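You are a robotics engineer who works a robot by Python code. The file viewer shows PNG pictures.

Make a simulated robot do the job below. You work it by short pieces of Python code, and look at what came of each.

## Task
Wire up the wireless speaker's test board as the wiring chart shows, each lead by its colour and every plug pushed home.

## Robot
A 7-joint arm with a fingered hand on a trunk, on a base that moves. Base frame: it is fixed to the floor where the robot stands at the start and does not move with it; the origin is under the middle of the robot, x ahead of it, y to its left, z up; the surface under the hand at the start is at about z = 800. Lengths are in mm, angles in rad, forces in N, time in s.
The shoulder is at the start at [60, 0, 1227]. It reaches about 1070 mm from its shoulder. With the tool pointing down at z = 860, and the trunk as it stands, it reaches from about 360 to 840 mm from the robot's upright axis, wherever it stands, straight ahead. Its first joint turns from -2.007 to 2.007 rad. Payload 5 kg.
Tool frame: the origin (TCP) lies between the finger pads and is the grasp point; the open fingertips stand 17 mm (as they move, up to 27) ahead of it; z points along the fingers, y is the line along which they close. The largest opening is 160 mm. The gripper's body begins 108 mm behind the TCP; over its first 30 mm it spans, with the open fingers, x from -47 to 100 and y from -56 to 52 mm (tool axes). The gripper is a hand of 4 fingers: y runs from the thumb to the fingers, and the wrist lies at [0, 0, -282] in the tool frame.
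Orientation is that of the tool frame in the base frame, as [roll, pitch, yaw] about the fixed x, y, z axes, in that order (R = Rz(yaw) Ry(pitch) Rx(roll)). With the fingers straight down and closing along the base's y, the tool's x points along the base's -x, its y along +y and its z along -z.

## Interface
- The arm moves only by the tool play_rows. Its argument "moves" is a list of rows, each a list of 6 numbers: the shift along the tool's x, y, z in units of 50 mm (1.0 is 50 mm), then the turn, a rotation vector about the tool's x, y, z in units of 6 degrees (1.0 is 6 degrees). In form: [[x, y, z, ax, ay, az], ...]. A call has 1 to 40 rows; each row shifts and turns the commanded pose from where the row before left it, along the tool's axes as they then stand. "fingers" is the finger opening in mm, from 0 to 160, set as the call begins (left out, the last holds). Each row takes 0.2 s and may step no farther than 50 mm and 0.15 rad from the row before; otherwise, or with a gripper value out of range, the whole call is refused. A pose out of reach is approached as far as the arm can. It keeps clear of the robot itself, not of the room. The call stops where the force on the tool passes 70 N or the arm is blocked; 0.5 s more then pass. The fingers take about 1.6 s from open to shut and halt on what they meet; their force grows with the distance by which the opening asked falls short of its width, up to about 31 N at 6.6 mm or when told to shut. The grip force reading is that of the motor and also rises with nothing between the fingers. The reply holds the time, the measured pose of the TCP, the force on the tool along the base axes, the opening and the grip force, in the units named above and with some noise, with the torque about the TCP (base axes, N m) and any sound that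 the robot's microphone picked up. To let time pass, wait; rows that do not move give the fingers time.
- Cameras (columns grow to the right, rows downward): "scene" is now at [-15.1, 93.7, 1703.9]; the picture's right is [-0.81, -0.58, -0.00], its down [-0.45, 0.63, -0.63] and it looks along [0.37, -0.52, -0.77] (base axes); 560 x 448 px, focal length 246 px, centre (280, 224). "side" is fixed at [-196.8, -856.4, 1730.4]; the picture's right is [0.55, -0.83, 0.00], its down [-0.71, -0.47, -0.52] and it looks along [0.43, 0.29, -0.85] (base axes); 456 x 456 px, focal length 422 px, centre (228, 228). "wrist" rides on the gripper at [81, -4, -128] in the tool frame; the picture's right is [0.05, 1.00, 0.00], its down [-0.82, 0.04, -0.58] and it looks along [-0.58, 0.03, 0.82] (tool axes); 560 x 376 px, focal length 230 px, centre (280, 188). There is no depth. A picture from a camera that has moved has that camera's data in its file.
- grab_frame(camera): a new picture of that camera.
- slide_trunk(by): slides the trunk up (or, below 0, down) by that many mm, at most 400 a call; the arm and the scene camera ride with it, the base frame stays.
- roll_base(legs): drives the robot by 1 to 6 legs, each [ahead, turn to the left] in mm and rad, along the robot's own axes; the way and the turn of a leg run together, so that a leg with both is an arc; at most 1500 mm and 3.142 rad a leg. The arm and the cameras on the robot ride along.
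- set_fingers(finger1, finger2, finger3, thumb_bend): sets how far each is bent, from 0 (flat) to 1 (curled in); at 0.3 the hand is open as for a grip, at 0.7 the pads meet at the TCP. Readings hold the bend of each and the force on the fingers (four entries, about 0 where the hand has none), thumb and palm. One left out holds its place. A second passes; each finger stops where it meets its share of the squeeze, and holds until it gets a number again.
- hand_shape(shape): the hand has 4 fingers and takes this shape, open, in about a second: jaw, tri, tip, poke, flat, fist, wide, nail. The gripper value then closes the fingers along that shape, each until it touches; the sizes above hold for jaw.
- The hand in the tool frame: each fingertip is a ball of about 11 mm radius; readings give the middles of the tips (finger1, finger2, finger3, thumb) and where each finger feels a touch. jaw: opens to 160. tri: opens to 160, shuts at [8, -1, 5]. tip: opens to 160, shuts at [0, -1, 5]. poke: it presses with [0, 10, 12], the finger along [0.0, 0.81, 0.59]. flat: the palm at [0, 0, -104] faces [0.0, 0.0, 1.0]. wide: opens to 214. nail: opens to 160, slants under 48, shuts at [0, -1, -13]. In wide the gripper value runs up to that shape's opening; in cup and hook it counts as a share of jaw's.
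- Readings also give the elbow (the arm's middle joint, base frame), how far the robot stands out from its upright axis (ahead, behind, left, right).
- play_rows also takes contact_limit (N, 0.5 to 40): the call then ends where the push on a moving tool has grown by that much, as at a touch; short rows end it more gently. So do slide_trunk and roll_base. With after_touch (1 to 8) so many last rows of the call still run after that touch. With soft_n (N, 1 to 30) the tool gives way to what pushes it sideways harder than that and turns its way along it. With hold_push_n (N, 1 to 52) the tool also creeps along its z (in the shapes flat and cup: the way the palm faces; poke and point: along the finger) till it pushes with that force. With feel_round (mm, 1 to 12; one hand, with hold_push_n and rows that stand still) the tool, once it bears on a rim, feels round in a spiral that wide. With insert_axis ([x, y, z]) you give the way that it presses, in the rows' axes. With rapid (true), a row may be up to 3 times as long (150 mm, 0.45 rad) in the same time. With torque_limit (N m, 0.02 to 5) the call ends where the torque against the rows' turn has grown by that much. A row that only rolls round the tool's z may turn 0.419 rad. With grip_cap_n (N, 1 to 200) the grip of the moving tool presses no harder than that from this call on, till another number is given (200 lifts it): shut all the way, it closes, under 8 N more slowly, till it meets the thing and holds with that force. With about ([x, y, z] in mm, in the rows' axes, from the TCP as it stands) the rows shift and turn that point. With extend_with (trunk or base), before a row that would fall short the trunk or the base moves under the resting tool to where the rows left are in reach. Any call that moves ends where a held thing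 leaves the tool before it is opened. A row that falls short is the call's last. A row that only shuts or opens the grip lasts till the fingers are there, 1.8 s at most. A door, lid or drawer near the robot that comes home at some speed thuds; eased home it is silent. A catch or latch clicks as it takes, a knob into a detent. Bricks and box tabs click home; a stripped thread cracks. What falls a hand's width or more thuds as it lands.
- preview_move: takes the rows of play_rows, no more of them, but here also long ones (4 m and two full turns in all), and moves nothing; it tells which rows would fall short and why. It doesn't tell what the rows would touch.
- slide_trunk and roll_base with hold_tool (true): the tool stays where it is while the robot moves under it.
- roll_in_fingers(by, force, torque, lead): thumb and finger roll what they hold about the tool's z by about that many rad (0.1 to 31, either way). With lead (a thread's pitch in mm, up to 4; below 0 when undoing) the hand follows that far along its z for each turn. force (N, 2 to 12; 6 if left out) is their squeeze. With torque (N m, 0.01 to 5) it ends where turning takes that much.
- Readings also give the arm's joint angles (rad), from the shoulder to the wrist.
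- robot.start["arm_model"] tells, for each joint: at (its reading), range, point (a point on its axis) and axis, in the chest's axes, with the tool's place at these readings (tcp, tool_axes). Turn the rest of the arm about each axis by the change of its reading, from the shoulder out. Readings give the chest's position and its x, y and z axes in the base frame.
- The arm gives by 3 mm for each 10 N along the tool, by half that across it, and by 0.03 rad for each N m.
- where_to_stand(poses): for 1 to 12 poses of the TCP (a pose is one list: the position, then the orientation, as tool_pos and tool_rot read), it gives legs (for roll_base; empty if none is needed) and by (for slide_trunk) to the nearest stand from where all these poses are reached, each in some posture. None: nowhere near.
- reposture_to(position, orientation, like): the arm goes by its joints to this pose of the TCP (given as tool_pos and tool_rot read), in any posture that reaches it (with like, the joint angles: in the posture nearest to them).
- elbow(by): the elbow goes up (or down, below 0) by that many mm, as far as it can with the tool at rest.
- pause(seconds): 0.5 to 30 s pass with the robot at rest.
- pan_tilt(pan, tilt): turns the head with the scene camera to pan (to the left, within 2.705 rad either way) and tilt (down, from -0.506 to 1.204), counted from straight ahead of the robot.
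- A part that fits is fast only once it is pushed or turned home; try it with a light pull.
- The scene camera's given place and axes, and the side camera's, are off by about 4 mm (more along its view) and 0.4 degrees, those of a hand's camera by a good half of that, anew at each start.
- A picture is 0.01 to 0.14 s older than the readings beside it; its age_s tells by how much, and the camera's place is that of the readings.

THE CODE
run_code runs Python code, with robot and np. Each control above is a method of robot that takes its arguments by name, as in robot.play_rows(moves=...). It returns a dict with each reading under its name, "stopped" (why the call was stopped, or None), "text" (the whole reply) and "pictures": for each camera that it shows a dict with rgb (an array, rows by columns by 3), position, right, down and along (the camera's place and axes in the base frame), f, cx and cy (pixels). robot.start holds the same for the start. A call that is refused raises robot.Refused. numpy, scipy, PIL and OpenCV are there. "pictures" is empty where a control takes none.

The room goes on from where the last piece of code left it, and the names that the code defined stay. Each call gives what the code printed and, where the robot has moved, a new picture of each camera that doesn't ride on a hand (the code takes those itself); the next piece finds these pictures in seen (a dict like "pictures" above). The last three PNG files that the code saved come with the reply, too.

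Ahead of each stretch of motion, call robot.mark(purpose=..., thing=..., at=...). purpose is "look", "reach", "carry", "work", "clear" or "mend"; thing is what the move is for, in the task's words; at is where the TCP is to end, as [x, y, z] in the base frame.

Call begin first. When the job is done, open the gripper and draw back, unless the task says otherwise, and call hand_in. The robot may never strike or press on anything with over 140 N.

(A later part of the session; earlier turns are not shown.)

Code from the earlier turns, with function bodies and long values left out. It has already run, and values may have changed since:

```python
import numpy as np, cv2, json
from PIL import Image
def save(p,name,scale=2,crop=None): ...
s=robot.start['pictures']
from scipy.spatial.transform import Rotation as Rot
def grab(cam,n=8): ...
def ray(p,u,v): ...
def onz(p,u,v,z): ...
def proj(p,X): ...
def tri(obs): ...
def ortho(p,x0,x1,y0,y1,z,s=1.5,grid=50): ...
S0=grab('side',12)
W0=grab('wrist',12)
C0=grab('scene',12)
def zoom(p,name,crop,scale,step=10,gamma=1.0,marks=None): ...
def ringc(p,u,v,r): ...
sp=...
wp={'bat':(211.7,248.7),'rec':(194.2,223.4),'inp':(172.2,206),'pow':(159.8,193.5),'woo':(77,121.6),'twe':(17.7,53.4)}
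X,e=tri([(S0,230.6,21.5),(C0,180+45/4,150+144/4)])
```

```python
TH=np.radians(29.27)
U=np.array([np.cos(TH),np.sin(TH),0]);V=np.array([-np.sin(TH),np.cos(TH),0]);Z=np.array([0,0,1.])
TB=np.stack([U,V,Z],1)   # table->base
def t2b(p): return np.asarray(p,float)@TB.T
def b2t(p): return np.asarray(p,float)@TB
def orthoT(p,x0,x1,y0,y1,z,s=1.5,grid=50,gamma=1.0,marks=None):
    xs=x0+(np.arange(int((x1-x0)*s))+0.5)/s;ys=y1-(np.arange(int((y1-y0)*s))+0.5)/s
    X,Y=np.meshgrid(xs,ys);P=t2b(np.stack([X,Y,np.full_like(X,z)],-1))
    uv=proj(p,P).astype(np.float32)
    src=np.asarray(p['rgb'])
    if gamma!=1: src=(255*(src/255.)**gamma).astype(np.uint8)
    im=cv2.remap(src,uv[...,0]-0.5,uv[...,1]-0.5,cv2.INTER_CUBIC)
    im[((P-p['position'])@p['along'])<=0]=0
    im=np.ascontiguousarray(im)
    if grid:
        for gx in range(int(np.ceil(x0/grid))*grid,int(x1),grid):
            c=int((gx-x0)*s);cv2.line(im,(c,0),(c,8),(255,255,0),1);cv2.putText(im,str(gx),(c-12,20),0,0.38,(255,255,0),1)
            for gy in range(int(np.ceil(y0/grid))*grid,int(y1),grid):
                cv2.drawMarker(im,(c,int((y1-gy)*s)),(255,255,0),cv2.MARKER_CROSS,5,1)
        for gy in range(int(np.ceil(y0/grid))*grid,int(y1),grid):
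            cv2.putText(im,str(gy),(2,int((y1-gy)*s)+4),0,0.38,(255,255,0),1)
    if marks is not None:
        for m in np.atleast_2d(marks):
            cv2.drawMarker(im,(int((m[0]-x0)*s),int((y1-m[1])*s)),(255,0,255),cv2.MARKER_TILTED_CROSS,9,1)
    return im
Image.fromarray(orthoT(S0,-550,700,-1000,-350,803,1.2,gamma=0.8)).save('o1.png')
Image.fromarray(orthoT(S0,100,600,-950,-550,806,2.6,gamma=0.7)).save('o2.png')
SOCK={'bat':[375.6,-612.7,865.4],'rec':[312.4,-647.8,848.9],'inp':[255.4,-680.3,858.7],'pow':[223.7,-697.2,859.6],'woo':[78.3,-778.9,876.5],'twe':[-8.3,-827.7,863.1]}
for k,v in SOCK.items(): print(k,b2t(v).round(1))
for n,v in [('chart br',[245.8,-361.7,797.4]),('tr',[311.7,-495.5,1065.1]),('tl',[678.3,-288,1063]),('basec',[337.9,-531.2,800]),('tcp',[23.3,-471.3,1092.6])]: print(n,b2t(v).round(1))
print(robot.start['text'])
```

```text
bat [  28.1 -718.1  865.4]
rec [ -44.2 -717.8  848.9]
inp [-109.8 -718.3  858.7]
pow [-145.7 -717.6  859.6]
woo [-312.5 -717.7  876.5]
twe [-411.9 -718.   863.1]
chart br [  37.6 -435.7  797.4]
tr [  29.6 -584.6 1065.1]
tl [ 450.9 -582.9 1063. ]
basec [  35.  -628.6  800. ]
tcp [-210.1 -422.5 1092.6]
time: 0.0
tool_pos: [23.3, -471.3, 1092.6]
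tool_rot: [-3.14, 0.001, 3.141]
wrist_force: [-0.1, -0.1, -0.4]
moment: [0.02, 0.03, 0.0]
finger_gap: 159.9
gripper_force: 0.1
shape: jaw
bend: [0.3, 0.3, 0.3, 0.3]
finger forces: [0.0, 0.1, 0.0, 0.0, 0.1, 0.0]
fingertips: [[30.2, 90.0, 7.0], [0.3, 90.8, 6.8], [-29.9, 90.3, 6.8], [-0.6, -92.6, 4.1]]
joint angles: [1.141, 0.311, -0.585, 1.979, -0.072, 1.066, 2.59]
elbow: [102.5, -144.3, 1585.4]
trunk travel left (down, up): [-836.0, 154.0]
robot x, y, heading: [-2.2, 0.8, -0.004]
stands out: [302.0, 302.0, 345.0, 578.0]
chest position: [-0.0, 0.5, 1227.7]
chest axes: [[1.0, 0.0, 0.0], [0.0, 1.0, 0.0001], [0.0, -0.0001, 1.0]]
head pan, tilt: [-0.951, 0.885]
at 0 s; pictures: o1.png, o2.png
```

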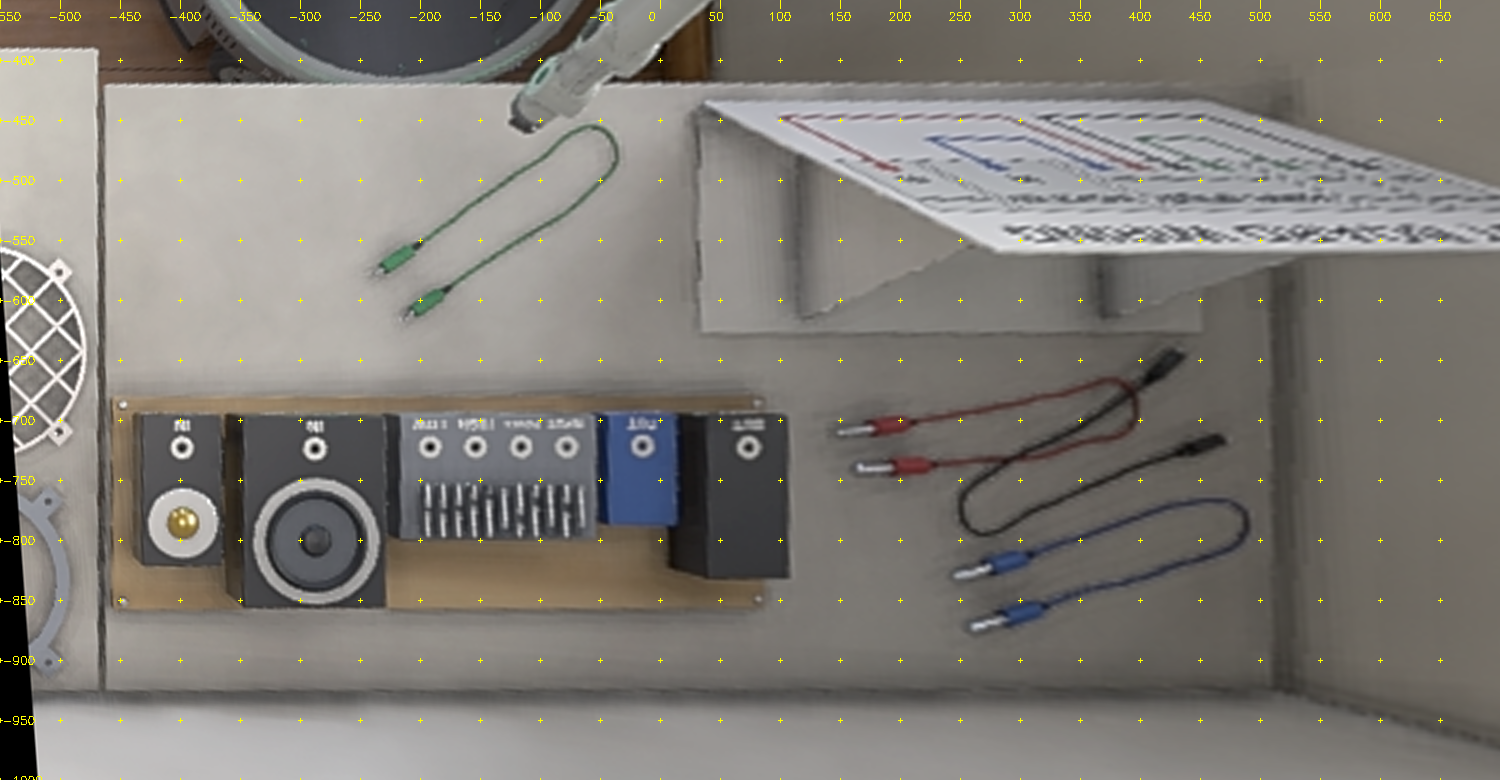

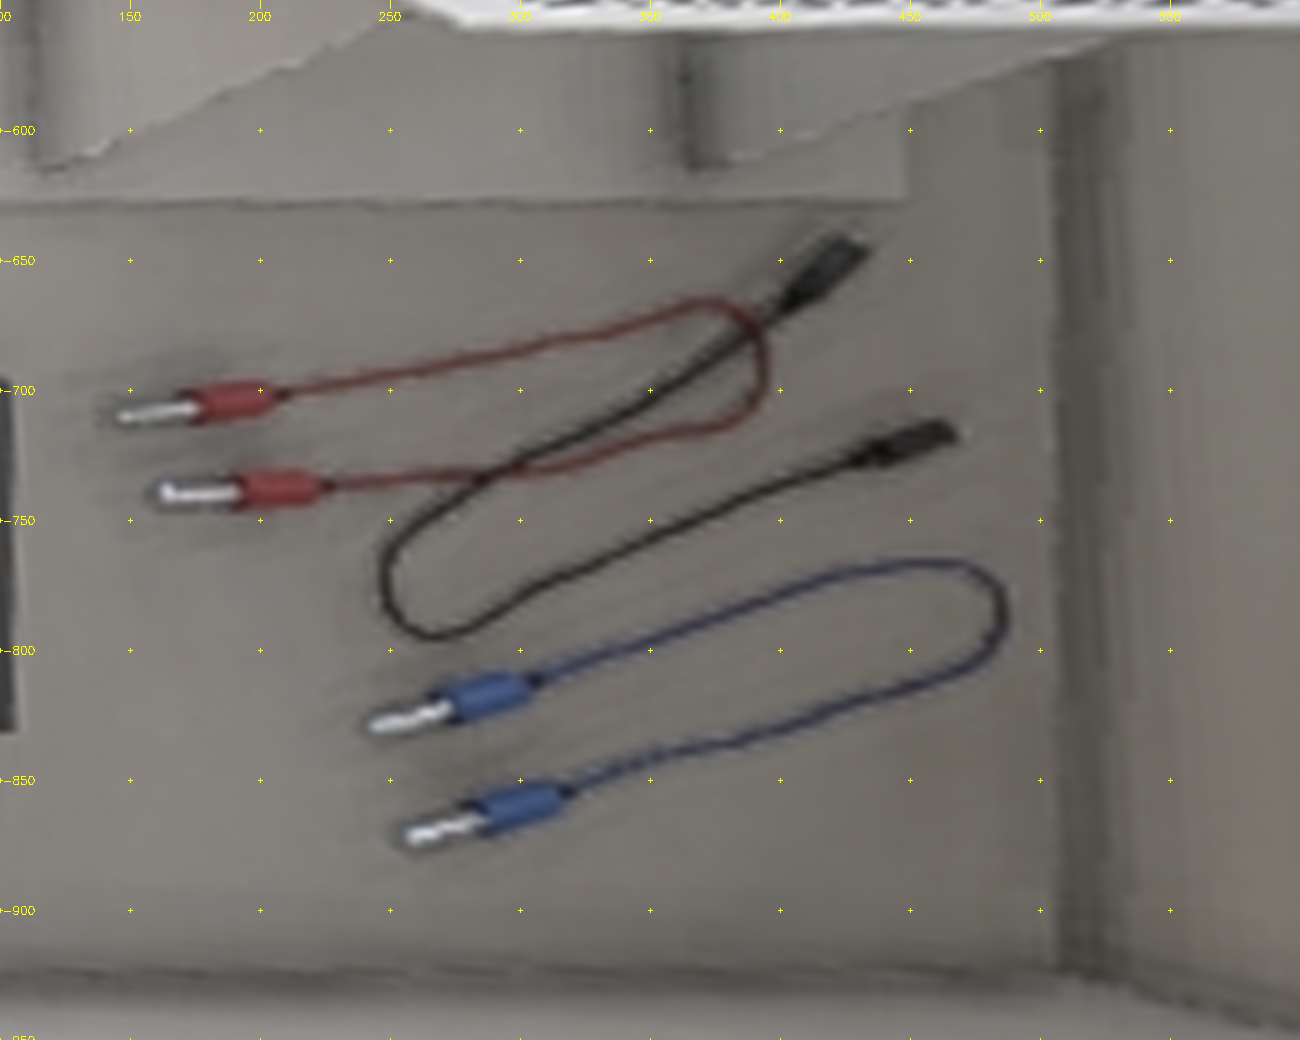

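```python
from scipy.spatial.transform import Slerp, RotationSpline
from scipy.interpolate import CubicSpline, PchipInterpolator
ST={}
def upd(r,sync=False):
    ST['r']=r
    ST['p']=np.array(r['tool_pos'],float);ST['R']=Rot.from_euler('xyz',r['tool_rot']).as_matrix()
    if sync or 'pc' not in ST:
        ST['pc']=ST['p'].copy();ST['Rc']=ST['R'].copy()
    return r
upd(robot.start)
def brief(r):
    R=TB.T@ST['R']
    print('t',r['time'],'stop:',r['stopped'],'| tcp(T)',b2t(r['tool_pos']).round(1),'F(T)',b2t(r['wrist_force']).round(1),'M(T)',b2t(r['moment']).round(2),'gap',r['finger_gap'],'gf',r['gripper_force'],'ff',r['finger forces'])
    print('   cmd-meas',b2t(ST['pc']-ST['p']).round(1),np.degrees(Rot.from_matrix(ST['Rc']@ST['R'].T).as_rotvec()@TB).round(2),'q',r['joint angles'],'elbow(T)',b2t(r['elbow']).round(0),'chest',r['chest position'])
    print('   tips',r['fingertips'])
    known=('time','tool_pos','tool_rot','wrist_force','moment','finger_gap','gripper_force','shape','bend','finger forces','fingertips','joint angles','elbow','trunk travel','robot x','stands out','chest ','head pan')
    for l in r['text'].split('\n'):
        if not l.startswith(known): print('   >>',l)
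AM=robot.start['arm_model']
def fk(q,chest=None,cax=None):
    # returns tcp, R, list of joint points in base frame
    if chest is None: chest=np.array(ST['r']['chest position'],float)
    if cax is None: cax=np.array(ST['r']['chest axes'],float).T
    Rw=np.eye(3);t=np.zeros(3);pts=[];axs=[]
    for i in range(7):
        a=np.array(AM['axis'][i]);a=a/np.linalg.norm(a);pt=np.array(AM['point'][i])
        pts.append(Rw@pt+t);axs.append(Rw@a)
        Ri=Rot.from_rotvec(a*(q[i]-AM['at'][i])).as_matrix()
        t=t+Rw@(pt-Ri@pt);Rw=Rw@Ri
    tcp=Rw@np.array(AM['tcp'])+t;R=Rw@np.array(AM['tool_axes']).T
    return cax@tcp+chest,cax@R,np.array(pts)@cax.T+chest,np.array(axs)@cax.T
print(fk(robot.start['joint angles'])[:3])
robot.mark(purpose='reach',thing='green lead, first plug',at=list(t2b([-192,-601,815])))
r=upd(robot.hand_shape(shape='nail'));brief(r)
W1=grab('wrist',4);save(W1,'w.png',2)
```

```text
(array([  22.67334035, -469.88918089, 1094.27612897]), array([[-9.99999474e-01,  9.18293955e-04, -4.68337898e-04],
       [ 9.18677117e-04,  9.99999232e-01, -8.61366613e-04],
       [ 4.67546549e-04, -8.61796412e-04, -9.99999549e-01]]), array([[ 6.00000000e+01,  6.09990000e-01,  1.12780001e+03],
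       [ 5.99999992e+01,  5.99990000e-01,  1.22780001e+03],
       [ 7.47964933e+01, -3.17102350e+01,  1.33829749e+03],
       [ 1.02566467e+02, -1.44630214e+02,  1.58599175e+03],
       [ 7.84023039e+01, -2.65643337e+02,  1.53955925e+03],
       [ 2.28771500e+01, -4.69602944e+02,  1.37597595e+03],
       [ 2.28513704e+01, -4.69649242e+02,  1.30597597e+03]]))
t 0.9 stop: None | tcp(T) [-210.1 -422.5 1092.6] F(T) [ 0.5 -0.3  0.4] M(T) [-0.04 -0.    0.01] gap 159.9 gf 0.0 ff [0.1, 0.0, 0.0, 0.0, 0.0, 0.0]
   cmd-meas [0. 0. 0.] [0. 0. 0.] q [1.141, 0.311, -0.585, 1.979, -0.072, 1.066, 2.59] elbow(T) [  19. -176. 1585.] chest [-0.0, 0.4, 1227.7]
   tips [[29.9, 118.6, -8.9], [0.3, 90.8, 6.8], [-30.4, 117.8, -9.5], [-0.2, -92.7, 4.3]]
at 1 s; pictures: scene, side, w.png
```

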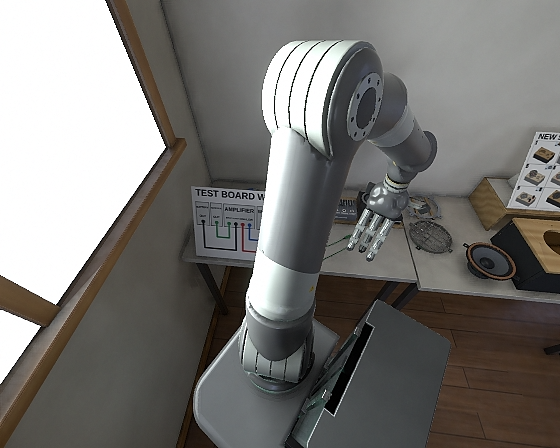

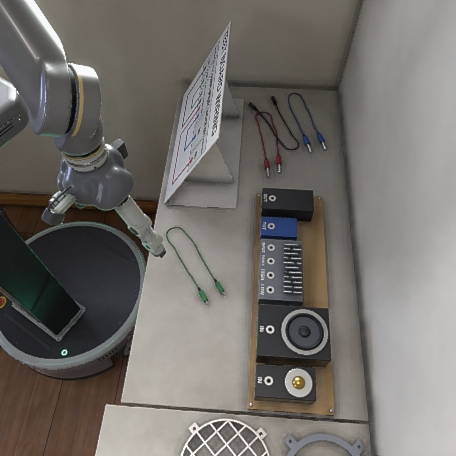

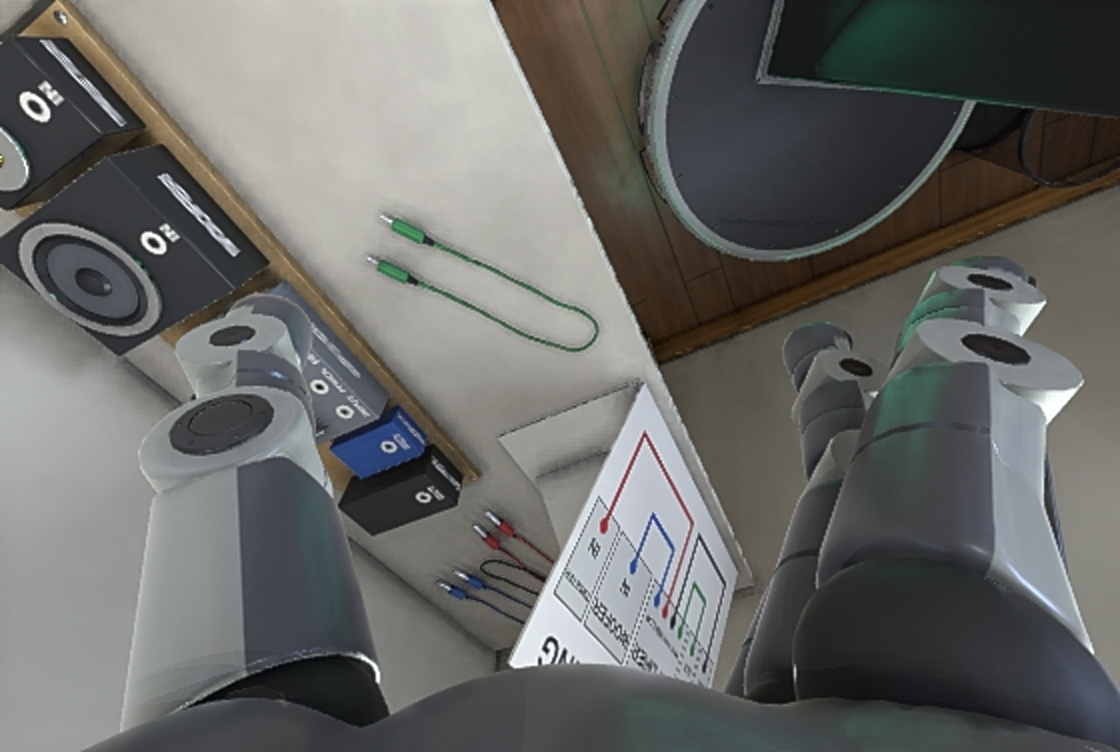

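```python
def RT(head_deg,tilt_deg):
    # tool orientation (base frame): tool x heading head (table frame), tool z tilted toward that heading by tilt (negative: the other way)
    h=np.array([np.cos(np.radians(head_deg)),np.sin(np.radians(head_deg)),0]);t=np.radians(tilt_deg)
    z=np.cos(t)*-Z+np.sin(t)*h;x=np.cos(t)*h+np.sin(t)*Z;y=np.cross(z,x)
    return TB@np.stack([x,y,z],1)
def rows_from(poses,p0=None,R0=None):
    p=ST['pc'].copy() if p0 is None else p0;R=ST['Rc'].copy() if R0 is None else R0;rows=[]
    for pn,Rn in poses:
        rows.append(list(R.T@(pn-p)/50)+list(Rot.from_matrix(R.T@Rn).as_rotvec()/np.radians(6)));p,R=pn,Rn
    return [[float(v) for v in r] for r in rows]
def path(wps,vmax=40,wmax=0.125,ease=True,p0=None,R0=None,nmin=1,e0=True,e1=True):
    # wps: list of (p base, R base); smooth path from the commanded pose
    P=[ST['pc'] if p0 is None else p0]+[np.asarray(w[0],float) for w in wps];Rs=[ST['Rc'] if R0 is None else R0]+[w[1] for w in wps]
    d=[max(np.linalg.norm(P[i+1]-P[i])/vmax,Rot.from_matrix(Rs[i].T@Rs[i+1]).magnitude()/wmax,1e-3) for i in range(len(P)-1)]
    s=np.r_[0,np.cumsum(d)]
    RR=Rot.from_matrix(np.array(Rs))
    if len(P)>2:
        fp=PchipInterpolator(s,b2t(np.array(P)));fpos=lambda x:t2b(fp(x));fr=RotationSpline(s,RR)
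    else:
        fpos=lambda x:P[0]+np.outer(x/s[-1],P[1]-P[0]);fr=Slerp(s,RR)
    ss=np.linspace(0,s[-1],400);pp=fpos(ss);rr=fr(ss)
    dl=np.maximum(np.linalg.norm(np.diff(pp,axis=0),axis=1)/vmax,(rr[:-1].inv()*rr[1:]).magnitude()/wmax)+1e-9
    L=np.r_[0,np.cumsum(dl)]
    n=max(nmin,int(np.ceil(L[-1])))
    while True:
        wt=np.ones(n)
        if ease and n>=3:
            for i,f in enumerate([0.35,0.7]):
                if i<n//2:
                    if e0: wt[i]=min(wt[i],f)
                    if e1: wt[-1-i]=min(wt[-1-i],f)
        if wt.sum()>=L[-1]: break
        n+=1
    sk=np.interp(np.cumsum(wt)/wt.sum()*L[-1],L,ss);sk[-1]=s[-1]
    return list(zip(fpos(sk),fr(sk).as_matrix()))
def play(poses,quiet=False,**kw):
    rows=rows_from(poses)
    r=robot.play_rows(moves=rows,**kw)
    special=any(k in kw for k in ('hold_push_n','soft_n','feel_round'))
    ST['pc'],ST['Rc']=np.array(poses[-1][0]),np.array(poses[-1][1])
    upd(r)
    if r['stopped'] or special or np.linalg.norm(ST['pc']-ST['p'])>6:
        ST['pc']=ST['p'].copy()
        if Rot.from_matrix(ST['Rc']@ST['R'].T).magnitude()>0.02: ST['Rc']=ST['R'].copy()
    if not quiet: brief(r)
    return r
def still(n): return [(ST['pc'].copy(),ST['Rc'].copy())]*n
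def preview(poses):
    r=robot.preview_move(moves=rows_from(poses)); print(r['text'])
for n,(a0,a1,b0,b1) in {'A':((200,290.8),(206.0,301),(211.3,119.2),(196.8,111.7)),'B':((216.6,282.5),(222.3,292.2),(203.6,139.0),(189.7,132.3))}.items():
    for a,b in((a0,b0),(a1,b1)):
        X,e=tri([(S0,*a),(W0,*b)]);print(n,b2t(X).round(1),e,b2t(onz(W0,*b,806)).round(1),b2t(onz(S0,*a,806)).round(1))
```

```text
A [-213.7 -557.5  816.7] [array([-0.41,  0.81]), array([0.11, 1.21])] [-213.8 -560.9  806. ] [-207.2 -557.2  806. ]
A [-235.8 -573.7  813.1] [array([-0.34,  0.63]), array([0.08, 0.96])] [-236.4 -576.1  806. ] [-231.5 -573.8  806. ]
B [-188.7 -594.3  813.7] [array([-0.31,  0.78]), array([0.17, 1.04])] [-188.8 -597.2  806. ] [-183.3 -594.4  806. ]
B [-211.2 -609.6  812.6] [array([-0.25,  0.58]), array([0.12, 0.79])] [-211.4 -612.4  806. ] [-207.  -609.8  806. ]
at 1 s; pictures: none, as the robot has not moved
```

```python
VIEWS=[]
def snap(n=4,tag=''):
    p=grab('wrist',n);p['tp']=ST['p'].copy();p['tR']=ST['R'].copy();p['tag']=tag;VIEWS.append(p);return p
W0['tp']=np.array(robot.start['tool_pos']);W0['tR']=Rot.from_euler('xyz',robot.start['tool_rot']).as_matrix();W0['tag']='start';VIEWS.append(W0)
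gB=t2b([-200,-604,806]);Rg=RT(-146,30)
pre=gB-Rg[:,2]*40+Z*90
ps=path([(pre,Rg)]);print(len(ps));preview(ps)
r=play(ps+[ps[-1]]*2,fingers=22)
w=snap(4,'preB');save(w,'w.png',2)
S=grab('side',4);zoom(S,'s.png',(80,170,260,330),6)
```

```text
12
every row is in reach
fingertips at the last pose, as now bent (base frame): [[14.0, -572.0, 954.0], [47.0, -568.0, 925.0], [38.0, -525.0, 924.0], [212.0, -649.0, 927.0]]
t 4.2 stop: None | tcp(T) [-182.3 -590.8  930.4] F(T) [0.7 0.1 0.2] M(T) [-0.01  0.03  0.  ] gap 19.7 gf 0.0 ff [0.0, 0.1, 0.0, 0.0, 0.0, 0.0]
   cmd-meas [-1.1 -2.   0.2] [ 0.07 -0.05  0.14] q [0.848, 0.77, -0.545, 1.962, -0.173, 0.145, 2.515] elbow(T) [  97. -321. 1481.] chest [0.1, 0.4, 1227.7]
   tips [[30.3, 123.4, -13.5], [0.1, 19.6, -12.3], [-30.5, 124.7, -14.2], [0.2, -23.1, -13.7]]
   >> mean force: [0.08, -0.09, -0.23]
   >> joints allow a turn about the tool's z of: [1.92, -6.283]
at 4 s; pictures: scene, side, w.png, s.png
```

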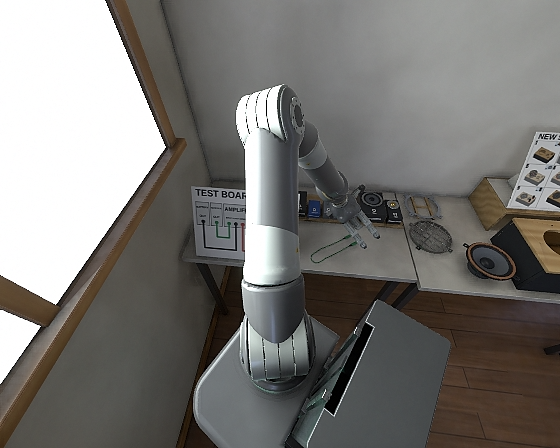

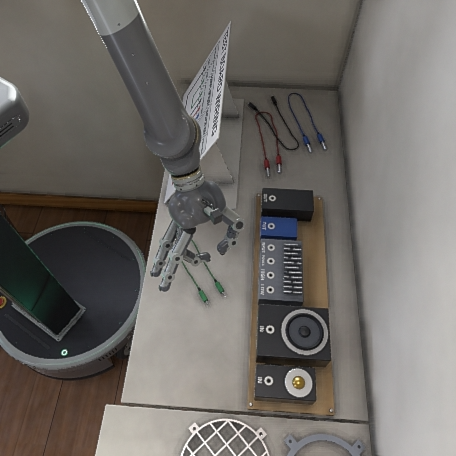

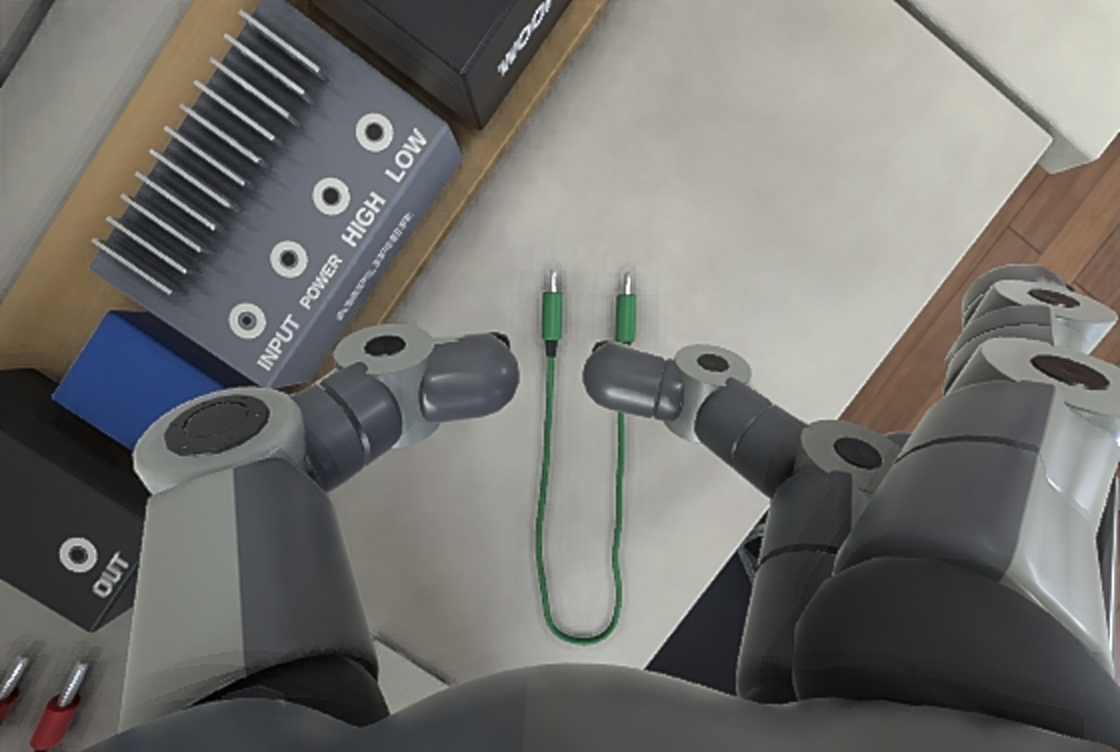

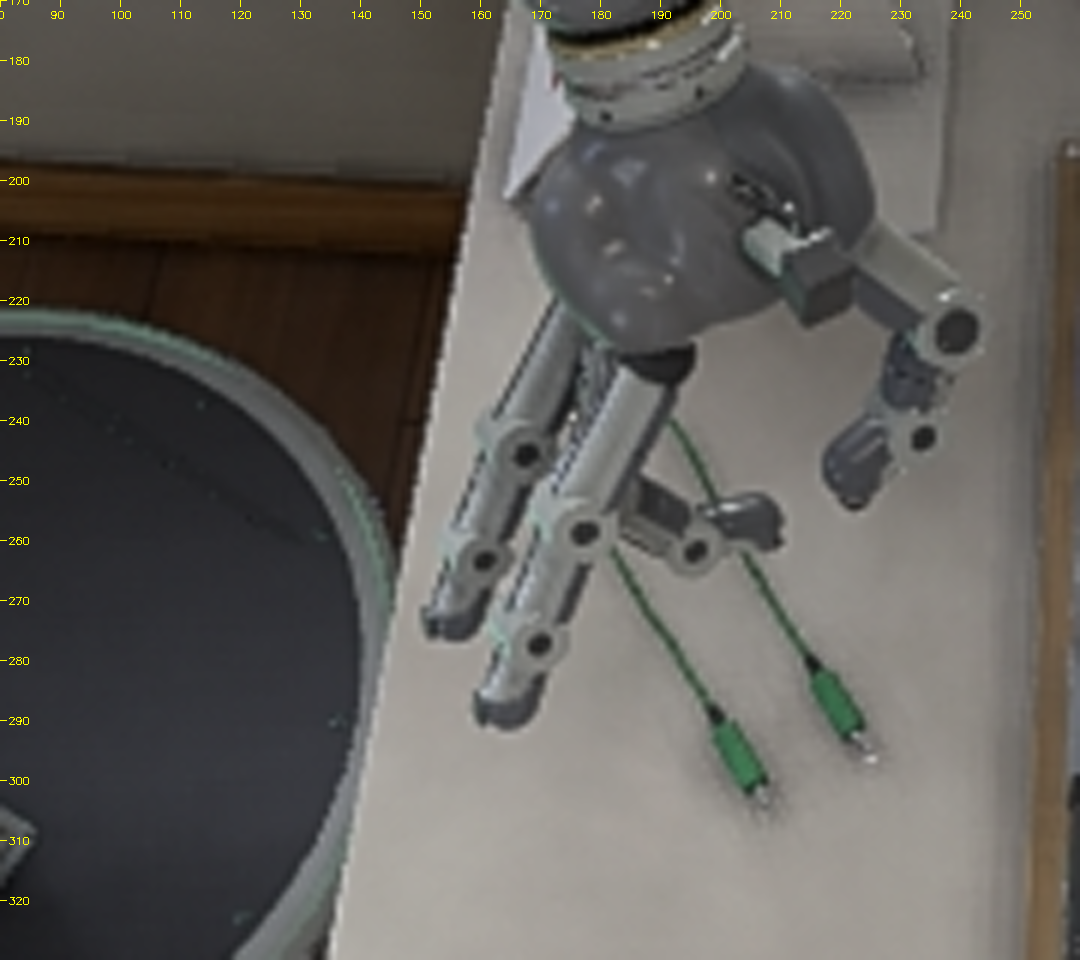

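```python
print(r['text'])
w=snap(12,'preB');VIEWS.pop(-2)
zoom(w,'a.png',(195,125,385,235),7,gamma=0.7)
S=grab('side',12);zoom(S,'s.png',(180,225,245,275),16,gamma=0.7)
C=grab('scene',12);zoom(C,'c.png',(290,180,420,275),9,gamma=0.7)
```

```text
time: 4.2
tool_pos: [129.8, -604.5, 930.4]
tool_rot: [-3.141, -0.525, -2.04]
wrist_force: [0.6, 0.4, 0.2]
mean force: [0.08, -0.09, -0.23]
moment: [-0.02, 0.02, 0.0]
finger_gap: 19.7
gripper_force: 0.0
shape: nail
bend: [0.02, 0.71, 0.02, 0.55]
finger forces: [0.0, 0.1, 0.0, 0.0, 0.0, 0.0]
fingertips: [[30.3, 123.4, -13.5], [0.1, 19.6, -12.3], [-30.5, 124.7, -14.2], [0.2, -23.1, -13.7]]
joint angles: [0.848, 0.77, -0.545, 1.962, -0.173, 0.145, 2.515]
elbow: [241.9, -232.6, 1481.0]
joints allow a turn about the tool's z of: [1.92, -6.283]
trunk travel left (down, up): [-836.0, 154.0]
robot x, y, heading: [-2.2, 0.8, -0.004]
stands out: [314.0, 302.0, 345.0, 638.0]
chest position: [0.1, 0.4, 1227.7]
chest axes: [[1.0, 0.0, -0.0001], [0.0, 1.0, 0.0001], [0.0001, -0.0001, 1.0]]
head pan, tilt: [-0.951, 0.885]
at 4 s; pictures: a.png, s.png, c.png
```

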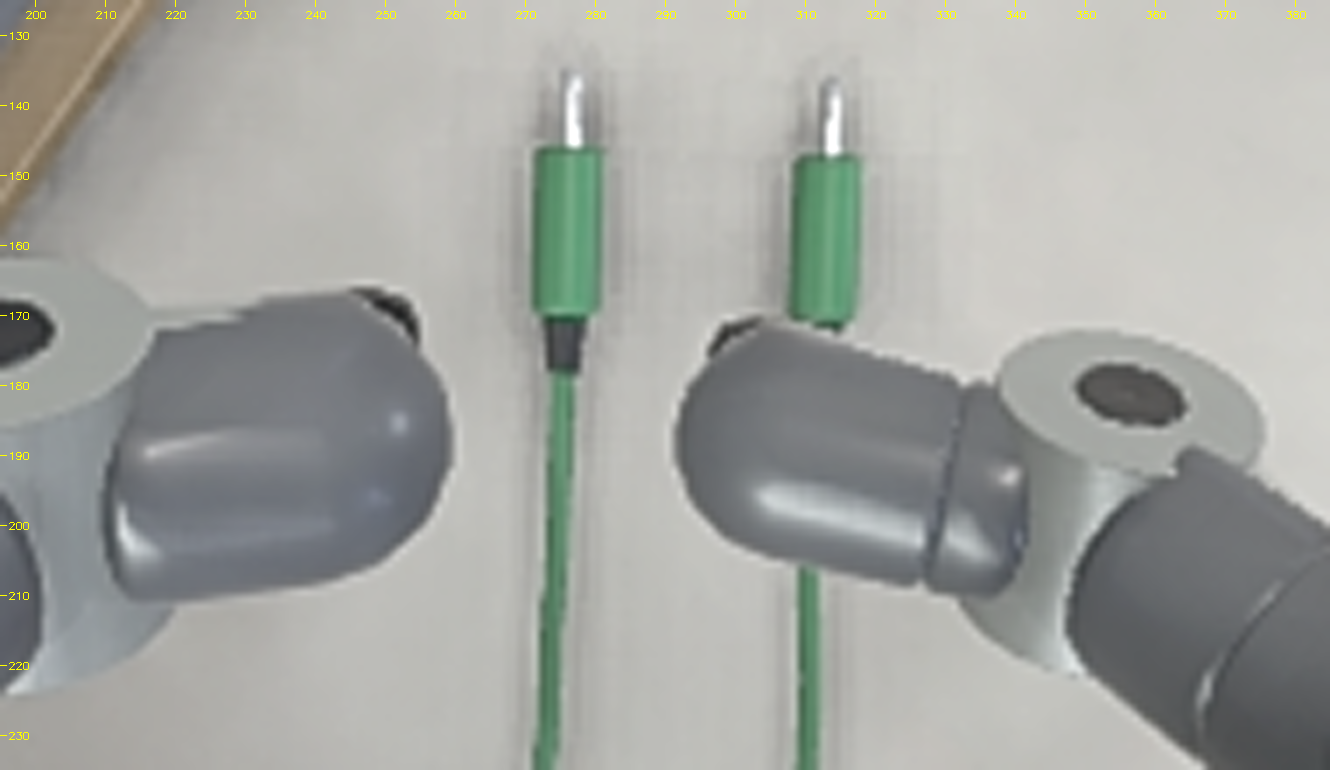

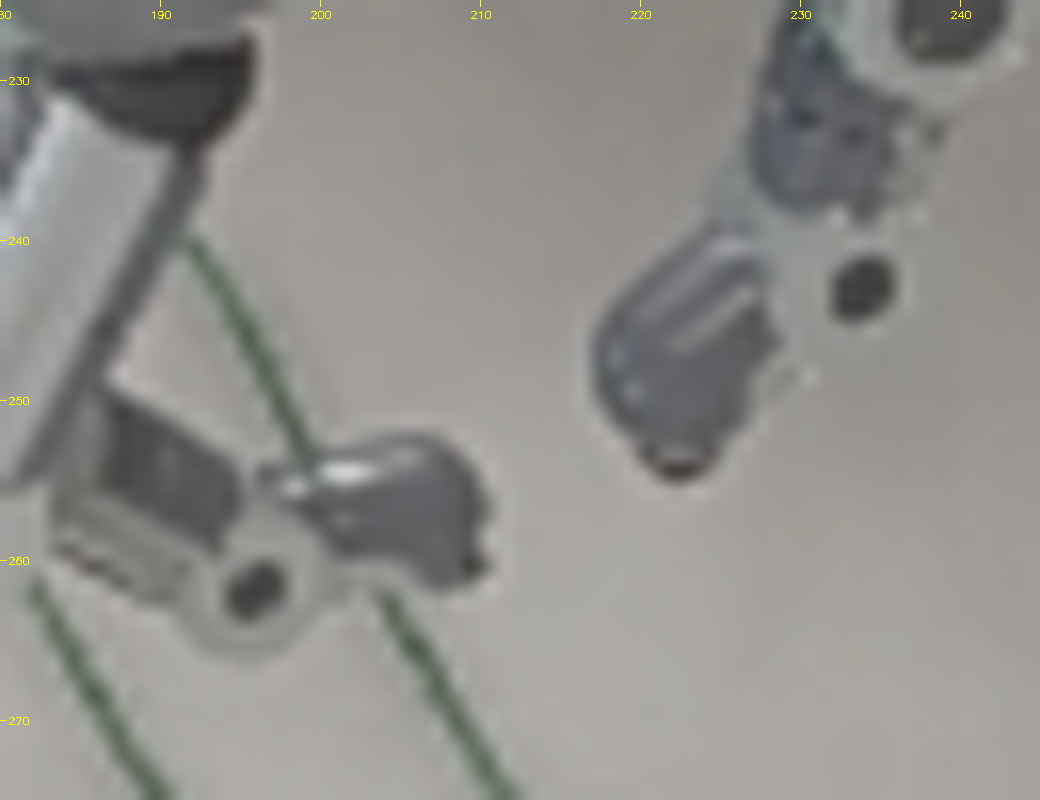

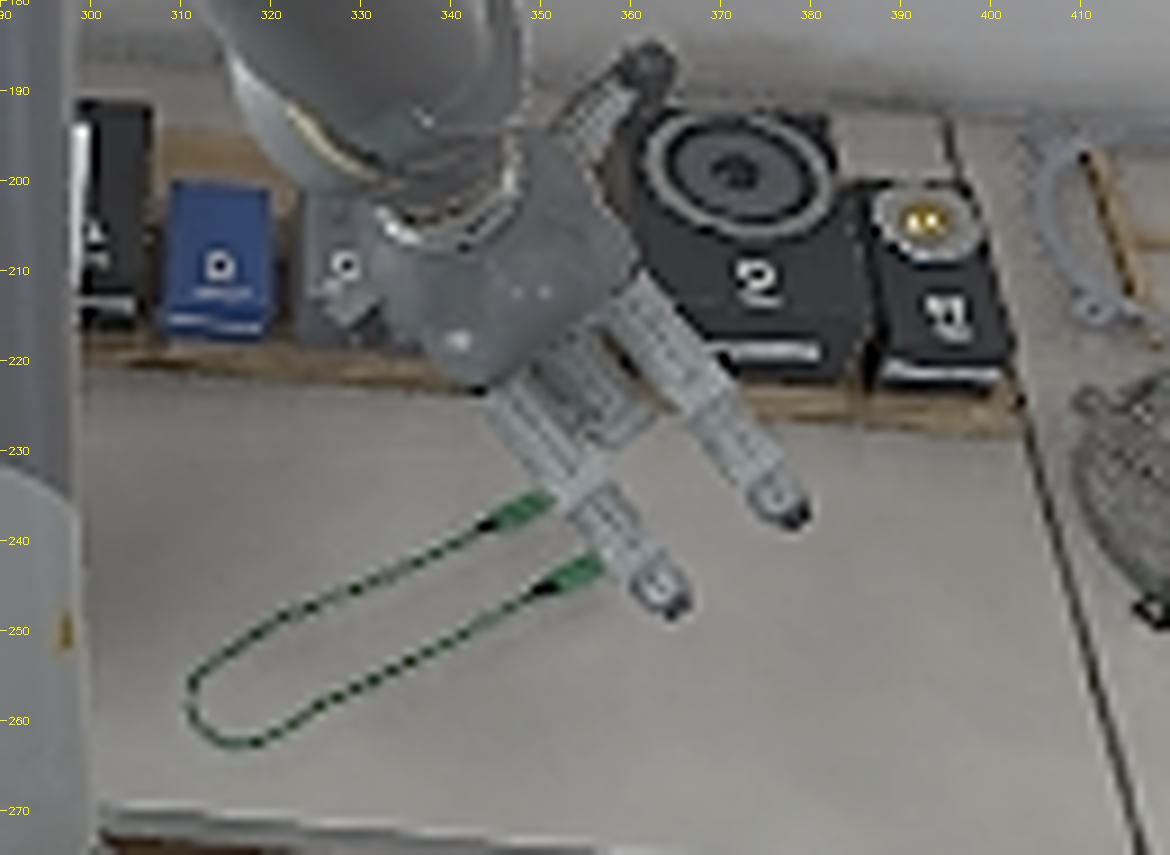

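```python
from scipy.optimize import least_squares
def camtool(p):
    R=p['tR'];return R.T@(p['position']-p['tp']),R.T@np.stack([p['right'],p['down'],p['along']],1)
for p in VIEWS: a,b=camtool(p);print(a.round(2),b.T.round(4).tolist())
CT0,CR0=camtool(VIEWS[-1])
def projtool(X,ct=None,cr=None):
    ct=CT0 if ct is None else ct;cr=CR0 if cr is None else cr
    Y=(np.asarray(X,float)-ct)@cr;return np.stack([280+229.6*Y[...,0]/Y[...,2],188+229.6*Y[...,1]/Y[...,2]],-1)
print(projtool([[0.2,-23.1,-13.7],[0.1,19.6,-12.3],[0.2,-12.1,-13.7],[0.1,8.6,-12.3]]))
def ringfit(p,X,rout=None,show=False):
    # refine ring centre by rectifying round X (base frame) on its own level
    X=np.array(X,float)
    g=np.asarray(p.get('fl',p['rgb']),np.float32).min(2)
    for it in range(5):
        xs=np.arange(-13,13.01,0.25);A,B=np.meshgrid(xs,xs)
        P=X+A[...,None]*U+B[...,None]*V;uv=proj(p,P).astype(np.float32)
        im=cv2.remap(g,uv[...,0]-0.5,uv[...,1]-0.5,cv2.INTER_LINEAR)
        rr=np.hypot(A,B);m=rr<(12.5 if it<2 else 11.5)
        hi=np.percentile(im[m],92);lo=np.median(im[(rr>11.5)&(rr<13)])
        wt=np.clip((im-lo)/(hi-lo+1e-6),0.25,0.75)-0.25
        wt=np.where((rr<5)&(it>=1),0.5,wt)*m
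        X=X+U*(wt*A).sum()/wt.sum()+V*(wt*B).sum()/wt.sum()
    if show: return proj(p,X),im
    return proj(p,X)
SK={'bat':[28.1,-718,865.4],'rec':[-44.2,-718,848.9],'inp':[-109.8,-718,859],'pow':[-145.7,-718,859],'high':[-181.7,-718,859],'low':[-217.7,-718,859],'woo':[-312.5,-718,876.5],'twe':[-411.9,-718,863.1]}
OBS=[] # (cam, name, u, v)
def addring(p,k,uv):
    X=onz(p,*uv,SK[k][2]);u=ringfit(p,X);OBS.append((p,k,u[0],u[1]));return u
S0['tag']='side';C['tag']='scene';
for k in sp: print('side',k,sp[k],addring(S0,k,sp[k]).round(2))
for k in wp: print('w0',k,wp[k],addring(W0,k,wp[k]).round(2))
for k,uv in {'bat':(39,277),'inp':(123.5,160.5),'pow':(144.5,129.5),'high':(165.5,98),'low':(187,66)}.items(): print('w1',k,uv,addring(w,k,uv).round(2))
for k,uv in {'rec':(314.4,209.5),'inp':(328.5,209.5),'woo':(374.2,210.8),'twe':(395,214.3)}.items(): OBS.append((C,k,*uv))
```

```text
[  81.57   -4.35 -127.77] [[0.0521, 0.9987, -0.0006], [-0.8153, 0.0423, -0.5775], [-0.5767, 0.0306, 0.8163]]
[  82.23   -4.63 -127.56] [[0.0525, 0.9987, -0.0006], [-0.8154, 0.0425, -0.5775], [-0.5767, 0.0308, 0.8164]]
[[242.50116885 188.57452844]
 [312.0057727  190.31963954]
 [260.60430874 189.33937797]
 [294.30291826 189.56885961]]
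side bat (272.4, 198.2) [272.41 198.22]
side rec (271.2, 226.2) [271.31 226.12]
side inp (271.1, 247.6) [271.21 247.59]
side pow (270.9, 261) [270.83 261.11]
side high (270.7, 275) [270.58 275.22]
side low (270.3, 289.8) [270.31 289.75]
side woo (270.2, 329.5) [270.12 329.5 ]
side twe (268.6, 380.8) [268.68 380.75]
w0 bat (211.7, 248.7) [211.81 248.71]
w0 rec (194.2, 223.4) [194.46 223.4 ]
w0 inp (172.2, 206) [172.42 206.  ]
w0 pow (159.8, 193.5) [159.61 193.48]
w0 woo (77, 121.6) [ 76.94 121.63]
w0 twe (17.7, 53.4) [17.69 53.57]
w1 bat (39, 277) [ 39.15 277.51]
w1 inp (123.5, 160.5) [123.73 160.48]
w1 pow (144.5, 129.5) [144.53 129.65]
w1 high (165.5, 98) [165.7  98.2]
w1 low (187, 66) [187.28  66.25]
at 4 s; pictures: none, as the robot has not moved
```

```python
for i in range(3):
    p=robot.grab_frame(camera='wrist');print(p['pictures']['wrist']['position'],p['pictures']['wrist']['along'],p['text'])
CAL={'wrist':np.zeros(6),'side':np.zeros(6),'scene':np.zeros(6)}
def kind(p):
    return 'side' if abs(p['f']-421.5)<1 else ('scene' if abs(p['f']-245.8)<1 else 'wrist')
def cal(p,c=None):
    if p.get('cal'): return p
    c=CAL[kind(p)] if c is None else c
    M=np.stack([p['right'],p['down'],p['along']],1);u_,_,vt=np.linalg.svd(M);M=u_@vt
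    M2=M@Rot.from_rotvec(np.radians(c[3:])).as_matrix()
    q=dict(p);q['position']=np.array(p['position'])+M@c[:3];q['right'],q['down'],q['along']=M2.T;q['cal']=True
    return q
PTS={k:np.array(v,float) for k,v in SK.items()}
def ba(verbose=True):
    names=sorted({o[1] for o in OBS});cams=['wrist','side','scene']
    views=[];
    for o in OBS:
        if kind(o[0])=='wrist' and not any(o[0] is v for v in views): views.append(o[0])
    x0=np.r_[np.concatenate([CAL[c] for c in cams]),np.concatenate([PTS[n] for n in names]),np.zeros(6*len(views))]
    n0=18+3*len(names)
    def res(x):
        out=[];cache={}
        for p,n,u,v in OBS:
            k=kind(p);i=cams.index(k)
            if id(p) not in cache:
                c=x[6*i:6*i+6].copy()
                if k=='wrist':
                    j=[v_ is p for v_ in views].index(True);c=c+x[n0+6*j:n0+6*j+6]
                cache[id(p)]=cal(p,c)
            j=names.index(n);X=t2b(x[18+3*j:21+3*j])
            out+=list((proj(cache[id(p)],X)-[u,v])/({'wrist':0.2,'side':0.15,'scene':0.4}[k]))
        out+=list(x[0:3]/2.2)+list(x[3:6]/0.22)+list(x[6:9]/4)+list(x[9:12]/0.4)+list(x[12:15]/4)+list(x[15:18]/0.4)
        e=x[n0:].reshape(-1,6);out+=list((e[:,:3]/0.3).ravel())+list((e[:,3:]/0.05).ravel())
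        g=lambda n:x[18+3*names.index(n):21+3*names.index(n)]
        for a,b in (('inp','pow'),('pow','high'),('high','low')): out.append((g(a)[2]-g(b)[2])/0.05)
        return np.array(out)
    so=least_squares(res,x0);x=so.x
    cov=np.linalg.inv(so.jac.T@so.jac);sd=np.sqrt(np.diag(cov))
    for i,c in enumerate(cams): CAL[c]=x[6*i:6*i+6]
    for j,n in enumerate(names): PTS[n]=x[18+3*j:21+3*j]
    if verbose:
        print('chi2',(so.fun**2).sum().round(1),'n',len(OBS)*2)
        for i,c in enumerate(cams): print(c,CAL[c].round(2),sd[6*i:6*i+6].round(2))
        for j,n in enumerate(names): print(n,PTS[n].round(1),sd[18+3*j:21+3*j].round(1))
        rr=so.fun[:2*len(OBS)].reshape(-1,2)
        for o,e in zip(OBS,rr):
            if np.abs(e).max()>2.5: print('  large',o[0].get('tag'),o[1],e.round(1))
# plug features
for n,X,obs in [('gBf',[-211,-610,806],[(w,276.1,146.3)]),]: pass
ba()
wc=cal(w);Sc=cal(S);W0c=cal(W0)
for n,a,b,c in (('B',(276.0,158.2),(219.5,287.4),(196.7,135.7)),('A',(312.8,159),(203.0,295.9),(204.0,115.5))):
    X,e=tri([(wc,*a),(Sc,*b),(W0c,*c)]);print(n,b2t(X).round(1),e)
def tool(X,p=None): 
    return (np.asarray(X)-ST['p'])@ST['R']
for n,a,b in [('th nail',(250,169.5),(222.3,254)),('f nail',(299,172.8),(209.5,260.5)),('th dcap',(192.5,172.5),(233.9,243)),('th mcap',(108.5,211.5),(239.2,225)),('f2 dcap',(356.5,181.5),(196,262)),('f1 dcap',(526,148.5),(169.8,277.3)),('f1 mcap',(535,185),(177.4,258.8))]:
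    X,e=tri([(wc,*a),(Sc,*b)]);print(n,tool(X).round(1),e)
```

```text
[ 130.6 -613.  1082. ] [ 0.0136  0.0938 -0.9955] taken
[ 130.6 -613.  1082. ] [ 0.0136  0.0938 -0.9955] taken
[ 130.6 -613.  1082. ] [ 0.0136  0.0938 -0.9955] taken
chi2 6.4 n 46
wrist [ 2.41 -0.62  1.27 -0.06  0.17  0.08] [1.47 1.4  1.8  0.15 0.16 0.19]
side [-0.59  0.53 -1.78 -0.02 -0.16 -0.15] [3.39 3.33 3.1  0.19 0.2  0.25]
scene [-0.04 -0.3   0.34  0.03 -0.01 -0.18] [3.57 3.61 3.62 0.19 0.18 0.28]
bat [  29.7 -714.6  863.7] [1.4 1.7 2.4]
high [-179.6 -715.6  856.2] [0.9 1.7 2.5]
inp [-108.  -715.1  856.2] [1.  1.6 2.5]
low [-215.3 -715.7  856.2] [0.9 1.7 2.5]
pow [-143.8 -715.3  856.2] [0.9 1.6 2.5]
rec [ -41.9 -715.   845.9] [1.2 1.7 2.6]
twe [-410.9 -716.9  858.1] [1.1 2.1 2.9]
woo [-311.1 -716.2  872. ] [0.9 1.9 2.7]
B [-197.9 -599.9  808. ] [array([0.37, 0.03]), array([0.13, 0.13]), array([0.13, 0.25])]
A [-222.8 -563.8  808.9] [array([0.68, 0.39]), array([0.3 , 0.28]), array([0.11, 0.38])]
th nail [ 10.3 -15.6  -6.9] [array([0.81, 0.3 ]), array([ 0.24, -0.05])]
f nail [ 7.8 14.6 -4.7] [array([0.86, 0.68]), array([0.32, 0.05])]
th dcap [ 17.1 -44.3 -23.7] [array([-0.43,  0.04]), array([-0.08,  0.07])]
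th mcap [ 19.5 -65.6 -59. ] [array([-1.53,  1.25]), array([-0.04,  0.31])]
f2 dcap [ 14.   44.2 -21. ] [array([0.28, 0.36]), array([0.11, 0.05])]
f1 dcap [ 43.5 108.1 -35.5] [array([1.52, 1.89]), array([0.39, 0.32])]
f1 mcap [ 44.5  81.5 -67. ] [array([1.7 , 2.44]), array([0.31, 0.32])]
at 4 s; pictures: none, as the robot has not moved
```

```python
TIPOBS=[(np.array([0.15,-1.75,-13.0]),(275.5,188.7))]
CT0=np.array([81.6,-4.4,-127.7])
def camT(c=None):
    c=CAL['wrist'] if c is None else c
    u_,_,vt=np.linalg.svd(CR0);M=u_@vt
    return CT0+M@c[:3],M@Rot.from_rotvec(np.radians(c[3:])).as_matrix()
PRI=[] # (name, axis, value, sigma)
def ba(verbose=True):
    names=sorted({o[1] for o in OBS});cams=['wrist','side','scene']
    views=[];
    for o in OBS:
        if kind(o[0])=='wrist' and not any(o[0] is v for v in views): views.append(o[0])
    x0=np.r_[np.concatenate([CAL[c] for c in cams]),np.concatenate([PTS[n] for n in names]),np.zeros(6*len(views))]
    n0=18+3*len(names)
    def res(x):
        out=[];cache={}
        for p,n,u,v in OBS:
            k=kind(p);i=cams.index(k)
            if id(p) not in cache:
                c=x[6*i:6*i+6].copy()
                if k=='wrist':
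                    j=[v_ is p for v_ in views].index(True);c=c+x[n0+6*j:n0+6*j+6]
                cache[id(p)]=cal(p,c)
            j=names.index(n);X=t2b(x[18+3*j:21+3*j])
            out+=list((proj(cache[id(p)],X)-[u,v])/({'wrist':0.25,'side':0.15,'scene':0.4}[k]))
        out+=list(x[0:3]/2.2)+list(x[3:6]/0.22)+list(x[6:9]/4)+list(x[9:12]/0.4)+list(x[12:15]/4)+list(x[15:18]/0.4)
        e=x[n0:].reshape(-1,6);out+=list((e[:,:3]/0.2).ravel())+list((e[:,3:]/0.04).ravel())
        g=lambda n:x[18+3*names.index(n):21+3*names.index(n)]
        for a,b in (('inp','pow'),('pow','high'),('high','low')): out.append((g(a)[2]-g(b)[2])/0.05)
        for X,uv in TIPOBS: out+=list((projtool(X,*camT(x[:6]))-uv)/0.6)
        for n,ax,val,sg in PRI: out.append((g(n)[ax]-val)/sg)
        return np.array(out)
    so=least_squares(res,x0);x=so.x
    cov=np.linalg.inv(so.jac.T@so.jac);sd=np.sqrt(np.diag(cov))
    for i,c in enumerate(cams): CAL[c]=x[6*i:6*i+6]
    for j,n in enumerate(names): PTS[n]=x[18+3*j:21+3*j]
    if verbose:
        print('chi2',(so.fun**2).sum().round(1),'n',len(OBS)*2)
        for i,c in enumerate(cams): print(c,CAL[c].round(2),sd[6*i:6*i+6].round(2))
        for j,n in enumerate(names): print(n,PTS[n].round(1),sd[18+3*j:21+3*j].round(1))
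        rr=so.fun[:2*len(OBS)].reshape(-1,2)
        for o,e in zip(OBS,rr):
            if np.abs(e).max()>2.5: print('  large',o[0].get('tag'),o[1],e.round(1))
ba()
wc=cal(w);Sc=cal(S);W0c=cal(W0)
tops={'bat':[(262.3,188.3),(312.8,190.2),(313.4,211.5),(262,208.7)],'rec':[(261,216.3),(297,218),(297,236.8),(260.6,235)],'inp':[(260.2,238.8),(301.5,241),(303,301.8),(258.5,299)],'woo':[(258.3,304.3),(327.8,308),(330.8,360),(256.3,356)],'twe':[(255.7,364),(315,367.5),(316,400.5),(254.5,396.8)]}
BOX={}
for k,cs in tops.items():
    P=np.array([b2t(onz(Sc,*c,PTS[k][2])) for c in cs]);BOX[k]=[P[:,0].min(),P[:,0].max(),P[:,1].min(),P[:,1].max(),800,PTS[k][2]];print(k,np.round(BOX[k]))
for a,b in (((283.6,244.3),(85.5,147)),((283.3,291.5),(160,36.5)),((302.3,292.5),(120,5.5))):
    X,e=tri([(Sc,*a),(wc,*b)]);print('fin',b2t(X).round(1),e)
for n,a,b,c in (('B',(276.0,158.2),(219.5,287.4),(196.7,135.7)),('A',(312.8,159),(203.0,295.9),(204.0,115.5))):
    X,e=tri([(wc,*a),(Sc,*b),(W0c,*c)]);print(n,b2t(X).round(1),e)
for n,a,b in [('th nail',(250,169.5),(222.3,254)),('f nail',(299,172.8),(209.5,260.5)),('th dcap',(192.5,172.5),(233.9,243)),('th mcap',(108.5,211.5),(239.2,225)),('f2 dcap',(356.5,181.5),(196,262)),('f1 dcap',(526,148.5),(169.8,277.3)),('f1 mcap',(535,185),(177.4,258.8))]:
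    X,e=tri([(wc,*a),(Sc,*b)]);print(n,tool(X).round(1),e)
```

```text
chi2 8.9 n 46
wrist [ 0.3  -0.4   1.85 -0.07  0.37  0.13] [0.5  0.52 1.51 0.14 0.11 0.18]
side [-0.21  0.5  -1.37 -0.02 -0.12 -0.2 ] [3.37 3.33 3.1  0.19 0.19 0.25]
scene [-0.27 -0.28  0.38  0.02 -0.06 -0.18] [3.57 3.61 3.63 0.19 0.18 0.28]
bat [  31.  -715.7  862. ] [1.3 1.  1.9]
high [-178.7 -716.8  854.5] [0.5 0.9 1.9]
inp [-106.9 -716.4  854.5] [0.6 0.9 1.9]
low [-214.5 -717.   854.5] [0.6 0.9 1.9]
pow [-142.8 -716.6  854.5] [0.5 0.9 1.9]
rec [ -40.9 -716.2  844.3] [1.  1.  2.1]
twe [-410.3 -718.2  856.4] [0.9 1.4 2.3]
woo [-310.5 -717.4  870.5] [0.7 1.2 2.2]
bat [  -3.   64. -818. -689.  800.  862.]
rec [ -68.  -12. -780. -690.  800.  844.]
inp [-238.  -84. -789. -690.  800.  855.]
woo [-367. -254. -840. -691.  800.  871.]
twe [-442. -377. -811. -691.  800.  856.]
fin [-100.8 -744.8  864.2] [array([ 0.06, -0.17]), array([ 0.5 , -0.23])]
fin [-219.9 -745.2  863.2] [array([ 0.1, -0.1]), array([0.38, 0.03])]
fin [-219.9 -786.5  863.8] [array([-0.1 ,  0.12]), array([-0.46, -0.02])]
B [-197.2 -600.8  806.6] [array([ 0.27, -0.21]), array([0.07, 0.11]), array([0.22, 0.27])]
A [-222.2 -564.7  807.7] [array([0.56, 0.11]), array([0.22, 0.24]), array([0.22, 0.41])]
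th nail [  8.8 -17.1  -5.2] [array([1.01, 0.38]), array([ 0.3 , -0.06])]
f nail [ 6.4 13.2 -3. ] [array([0.86, 0.68]), array([0.32, 0.05])]
th dcap [ 16.  -45.9 -22.4] [array([ 0.14, -0.01]), array([ 0.02, -0.02])]
th mcap [ 19.3 -66.8 -58.6] [array([-0.8 ,  0.65]), array([-0.02,  0.16])]
f2 dcap [ 12.7  43.1 -19.6] [array([0.16, 0.21]), array([0.06, 0.03])]
f1 dcap [ 42.8 107.2 -34.7] [array([1.15, 1.43]), array([0.3 , 0.24])]
f1 mcap [ 43.8  80.6 -66.1] [array([1.23, 1.77]), array([0.23, 0.23])]
at 4 s; pictures: none, as the robot has not moved
```

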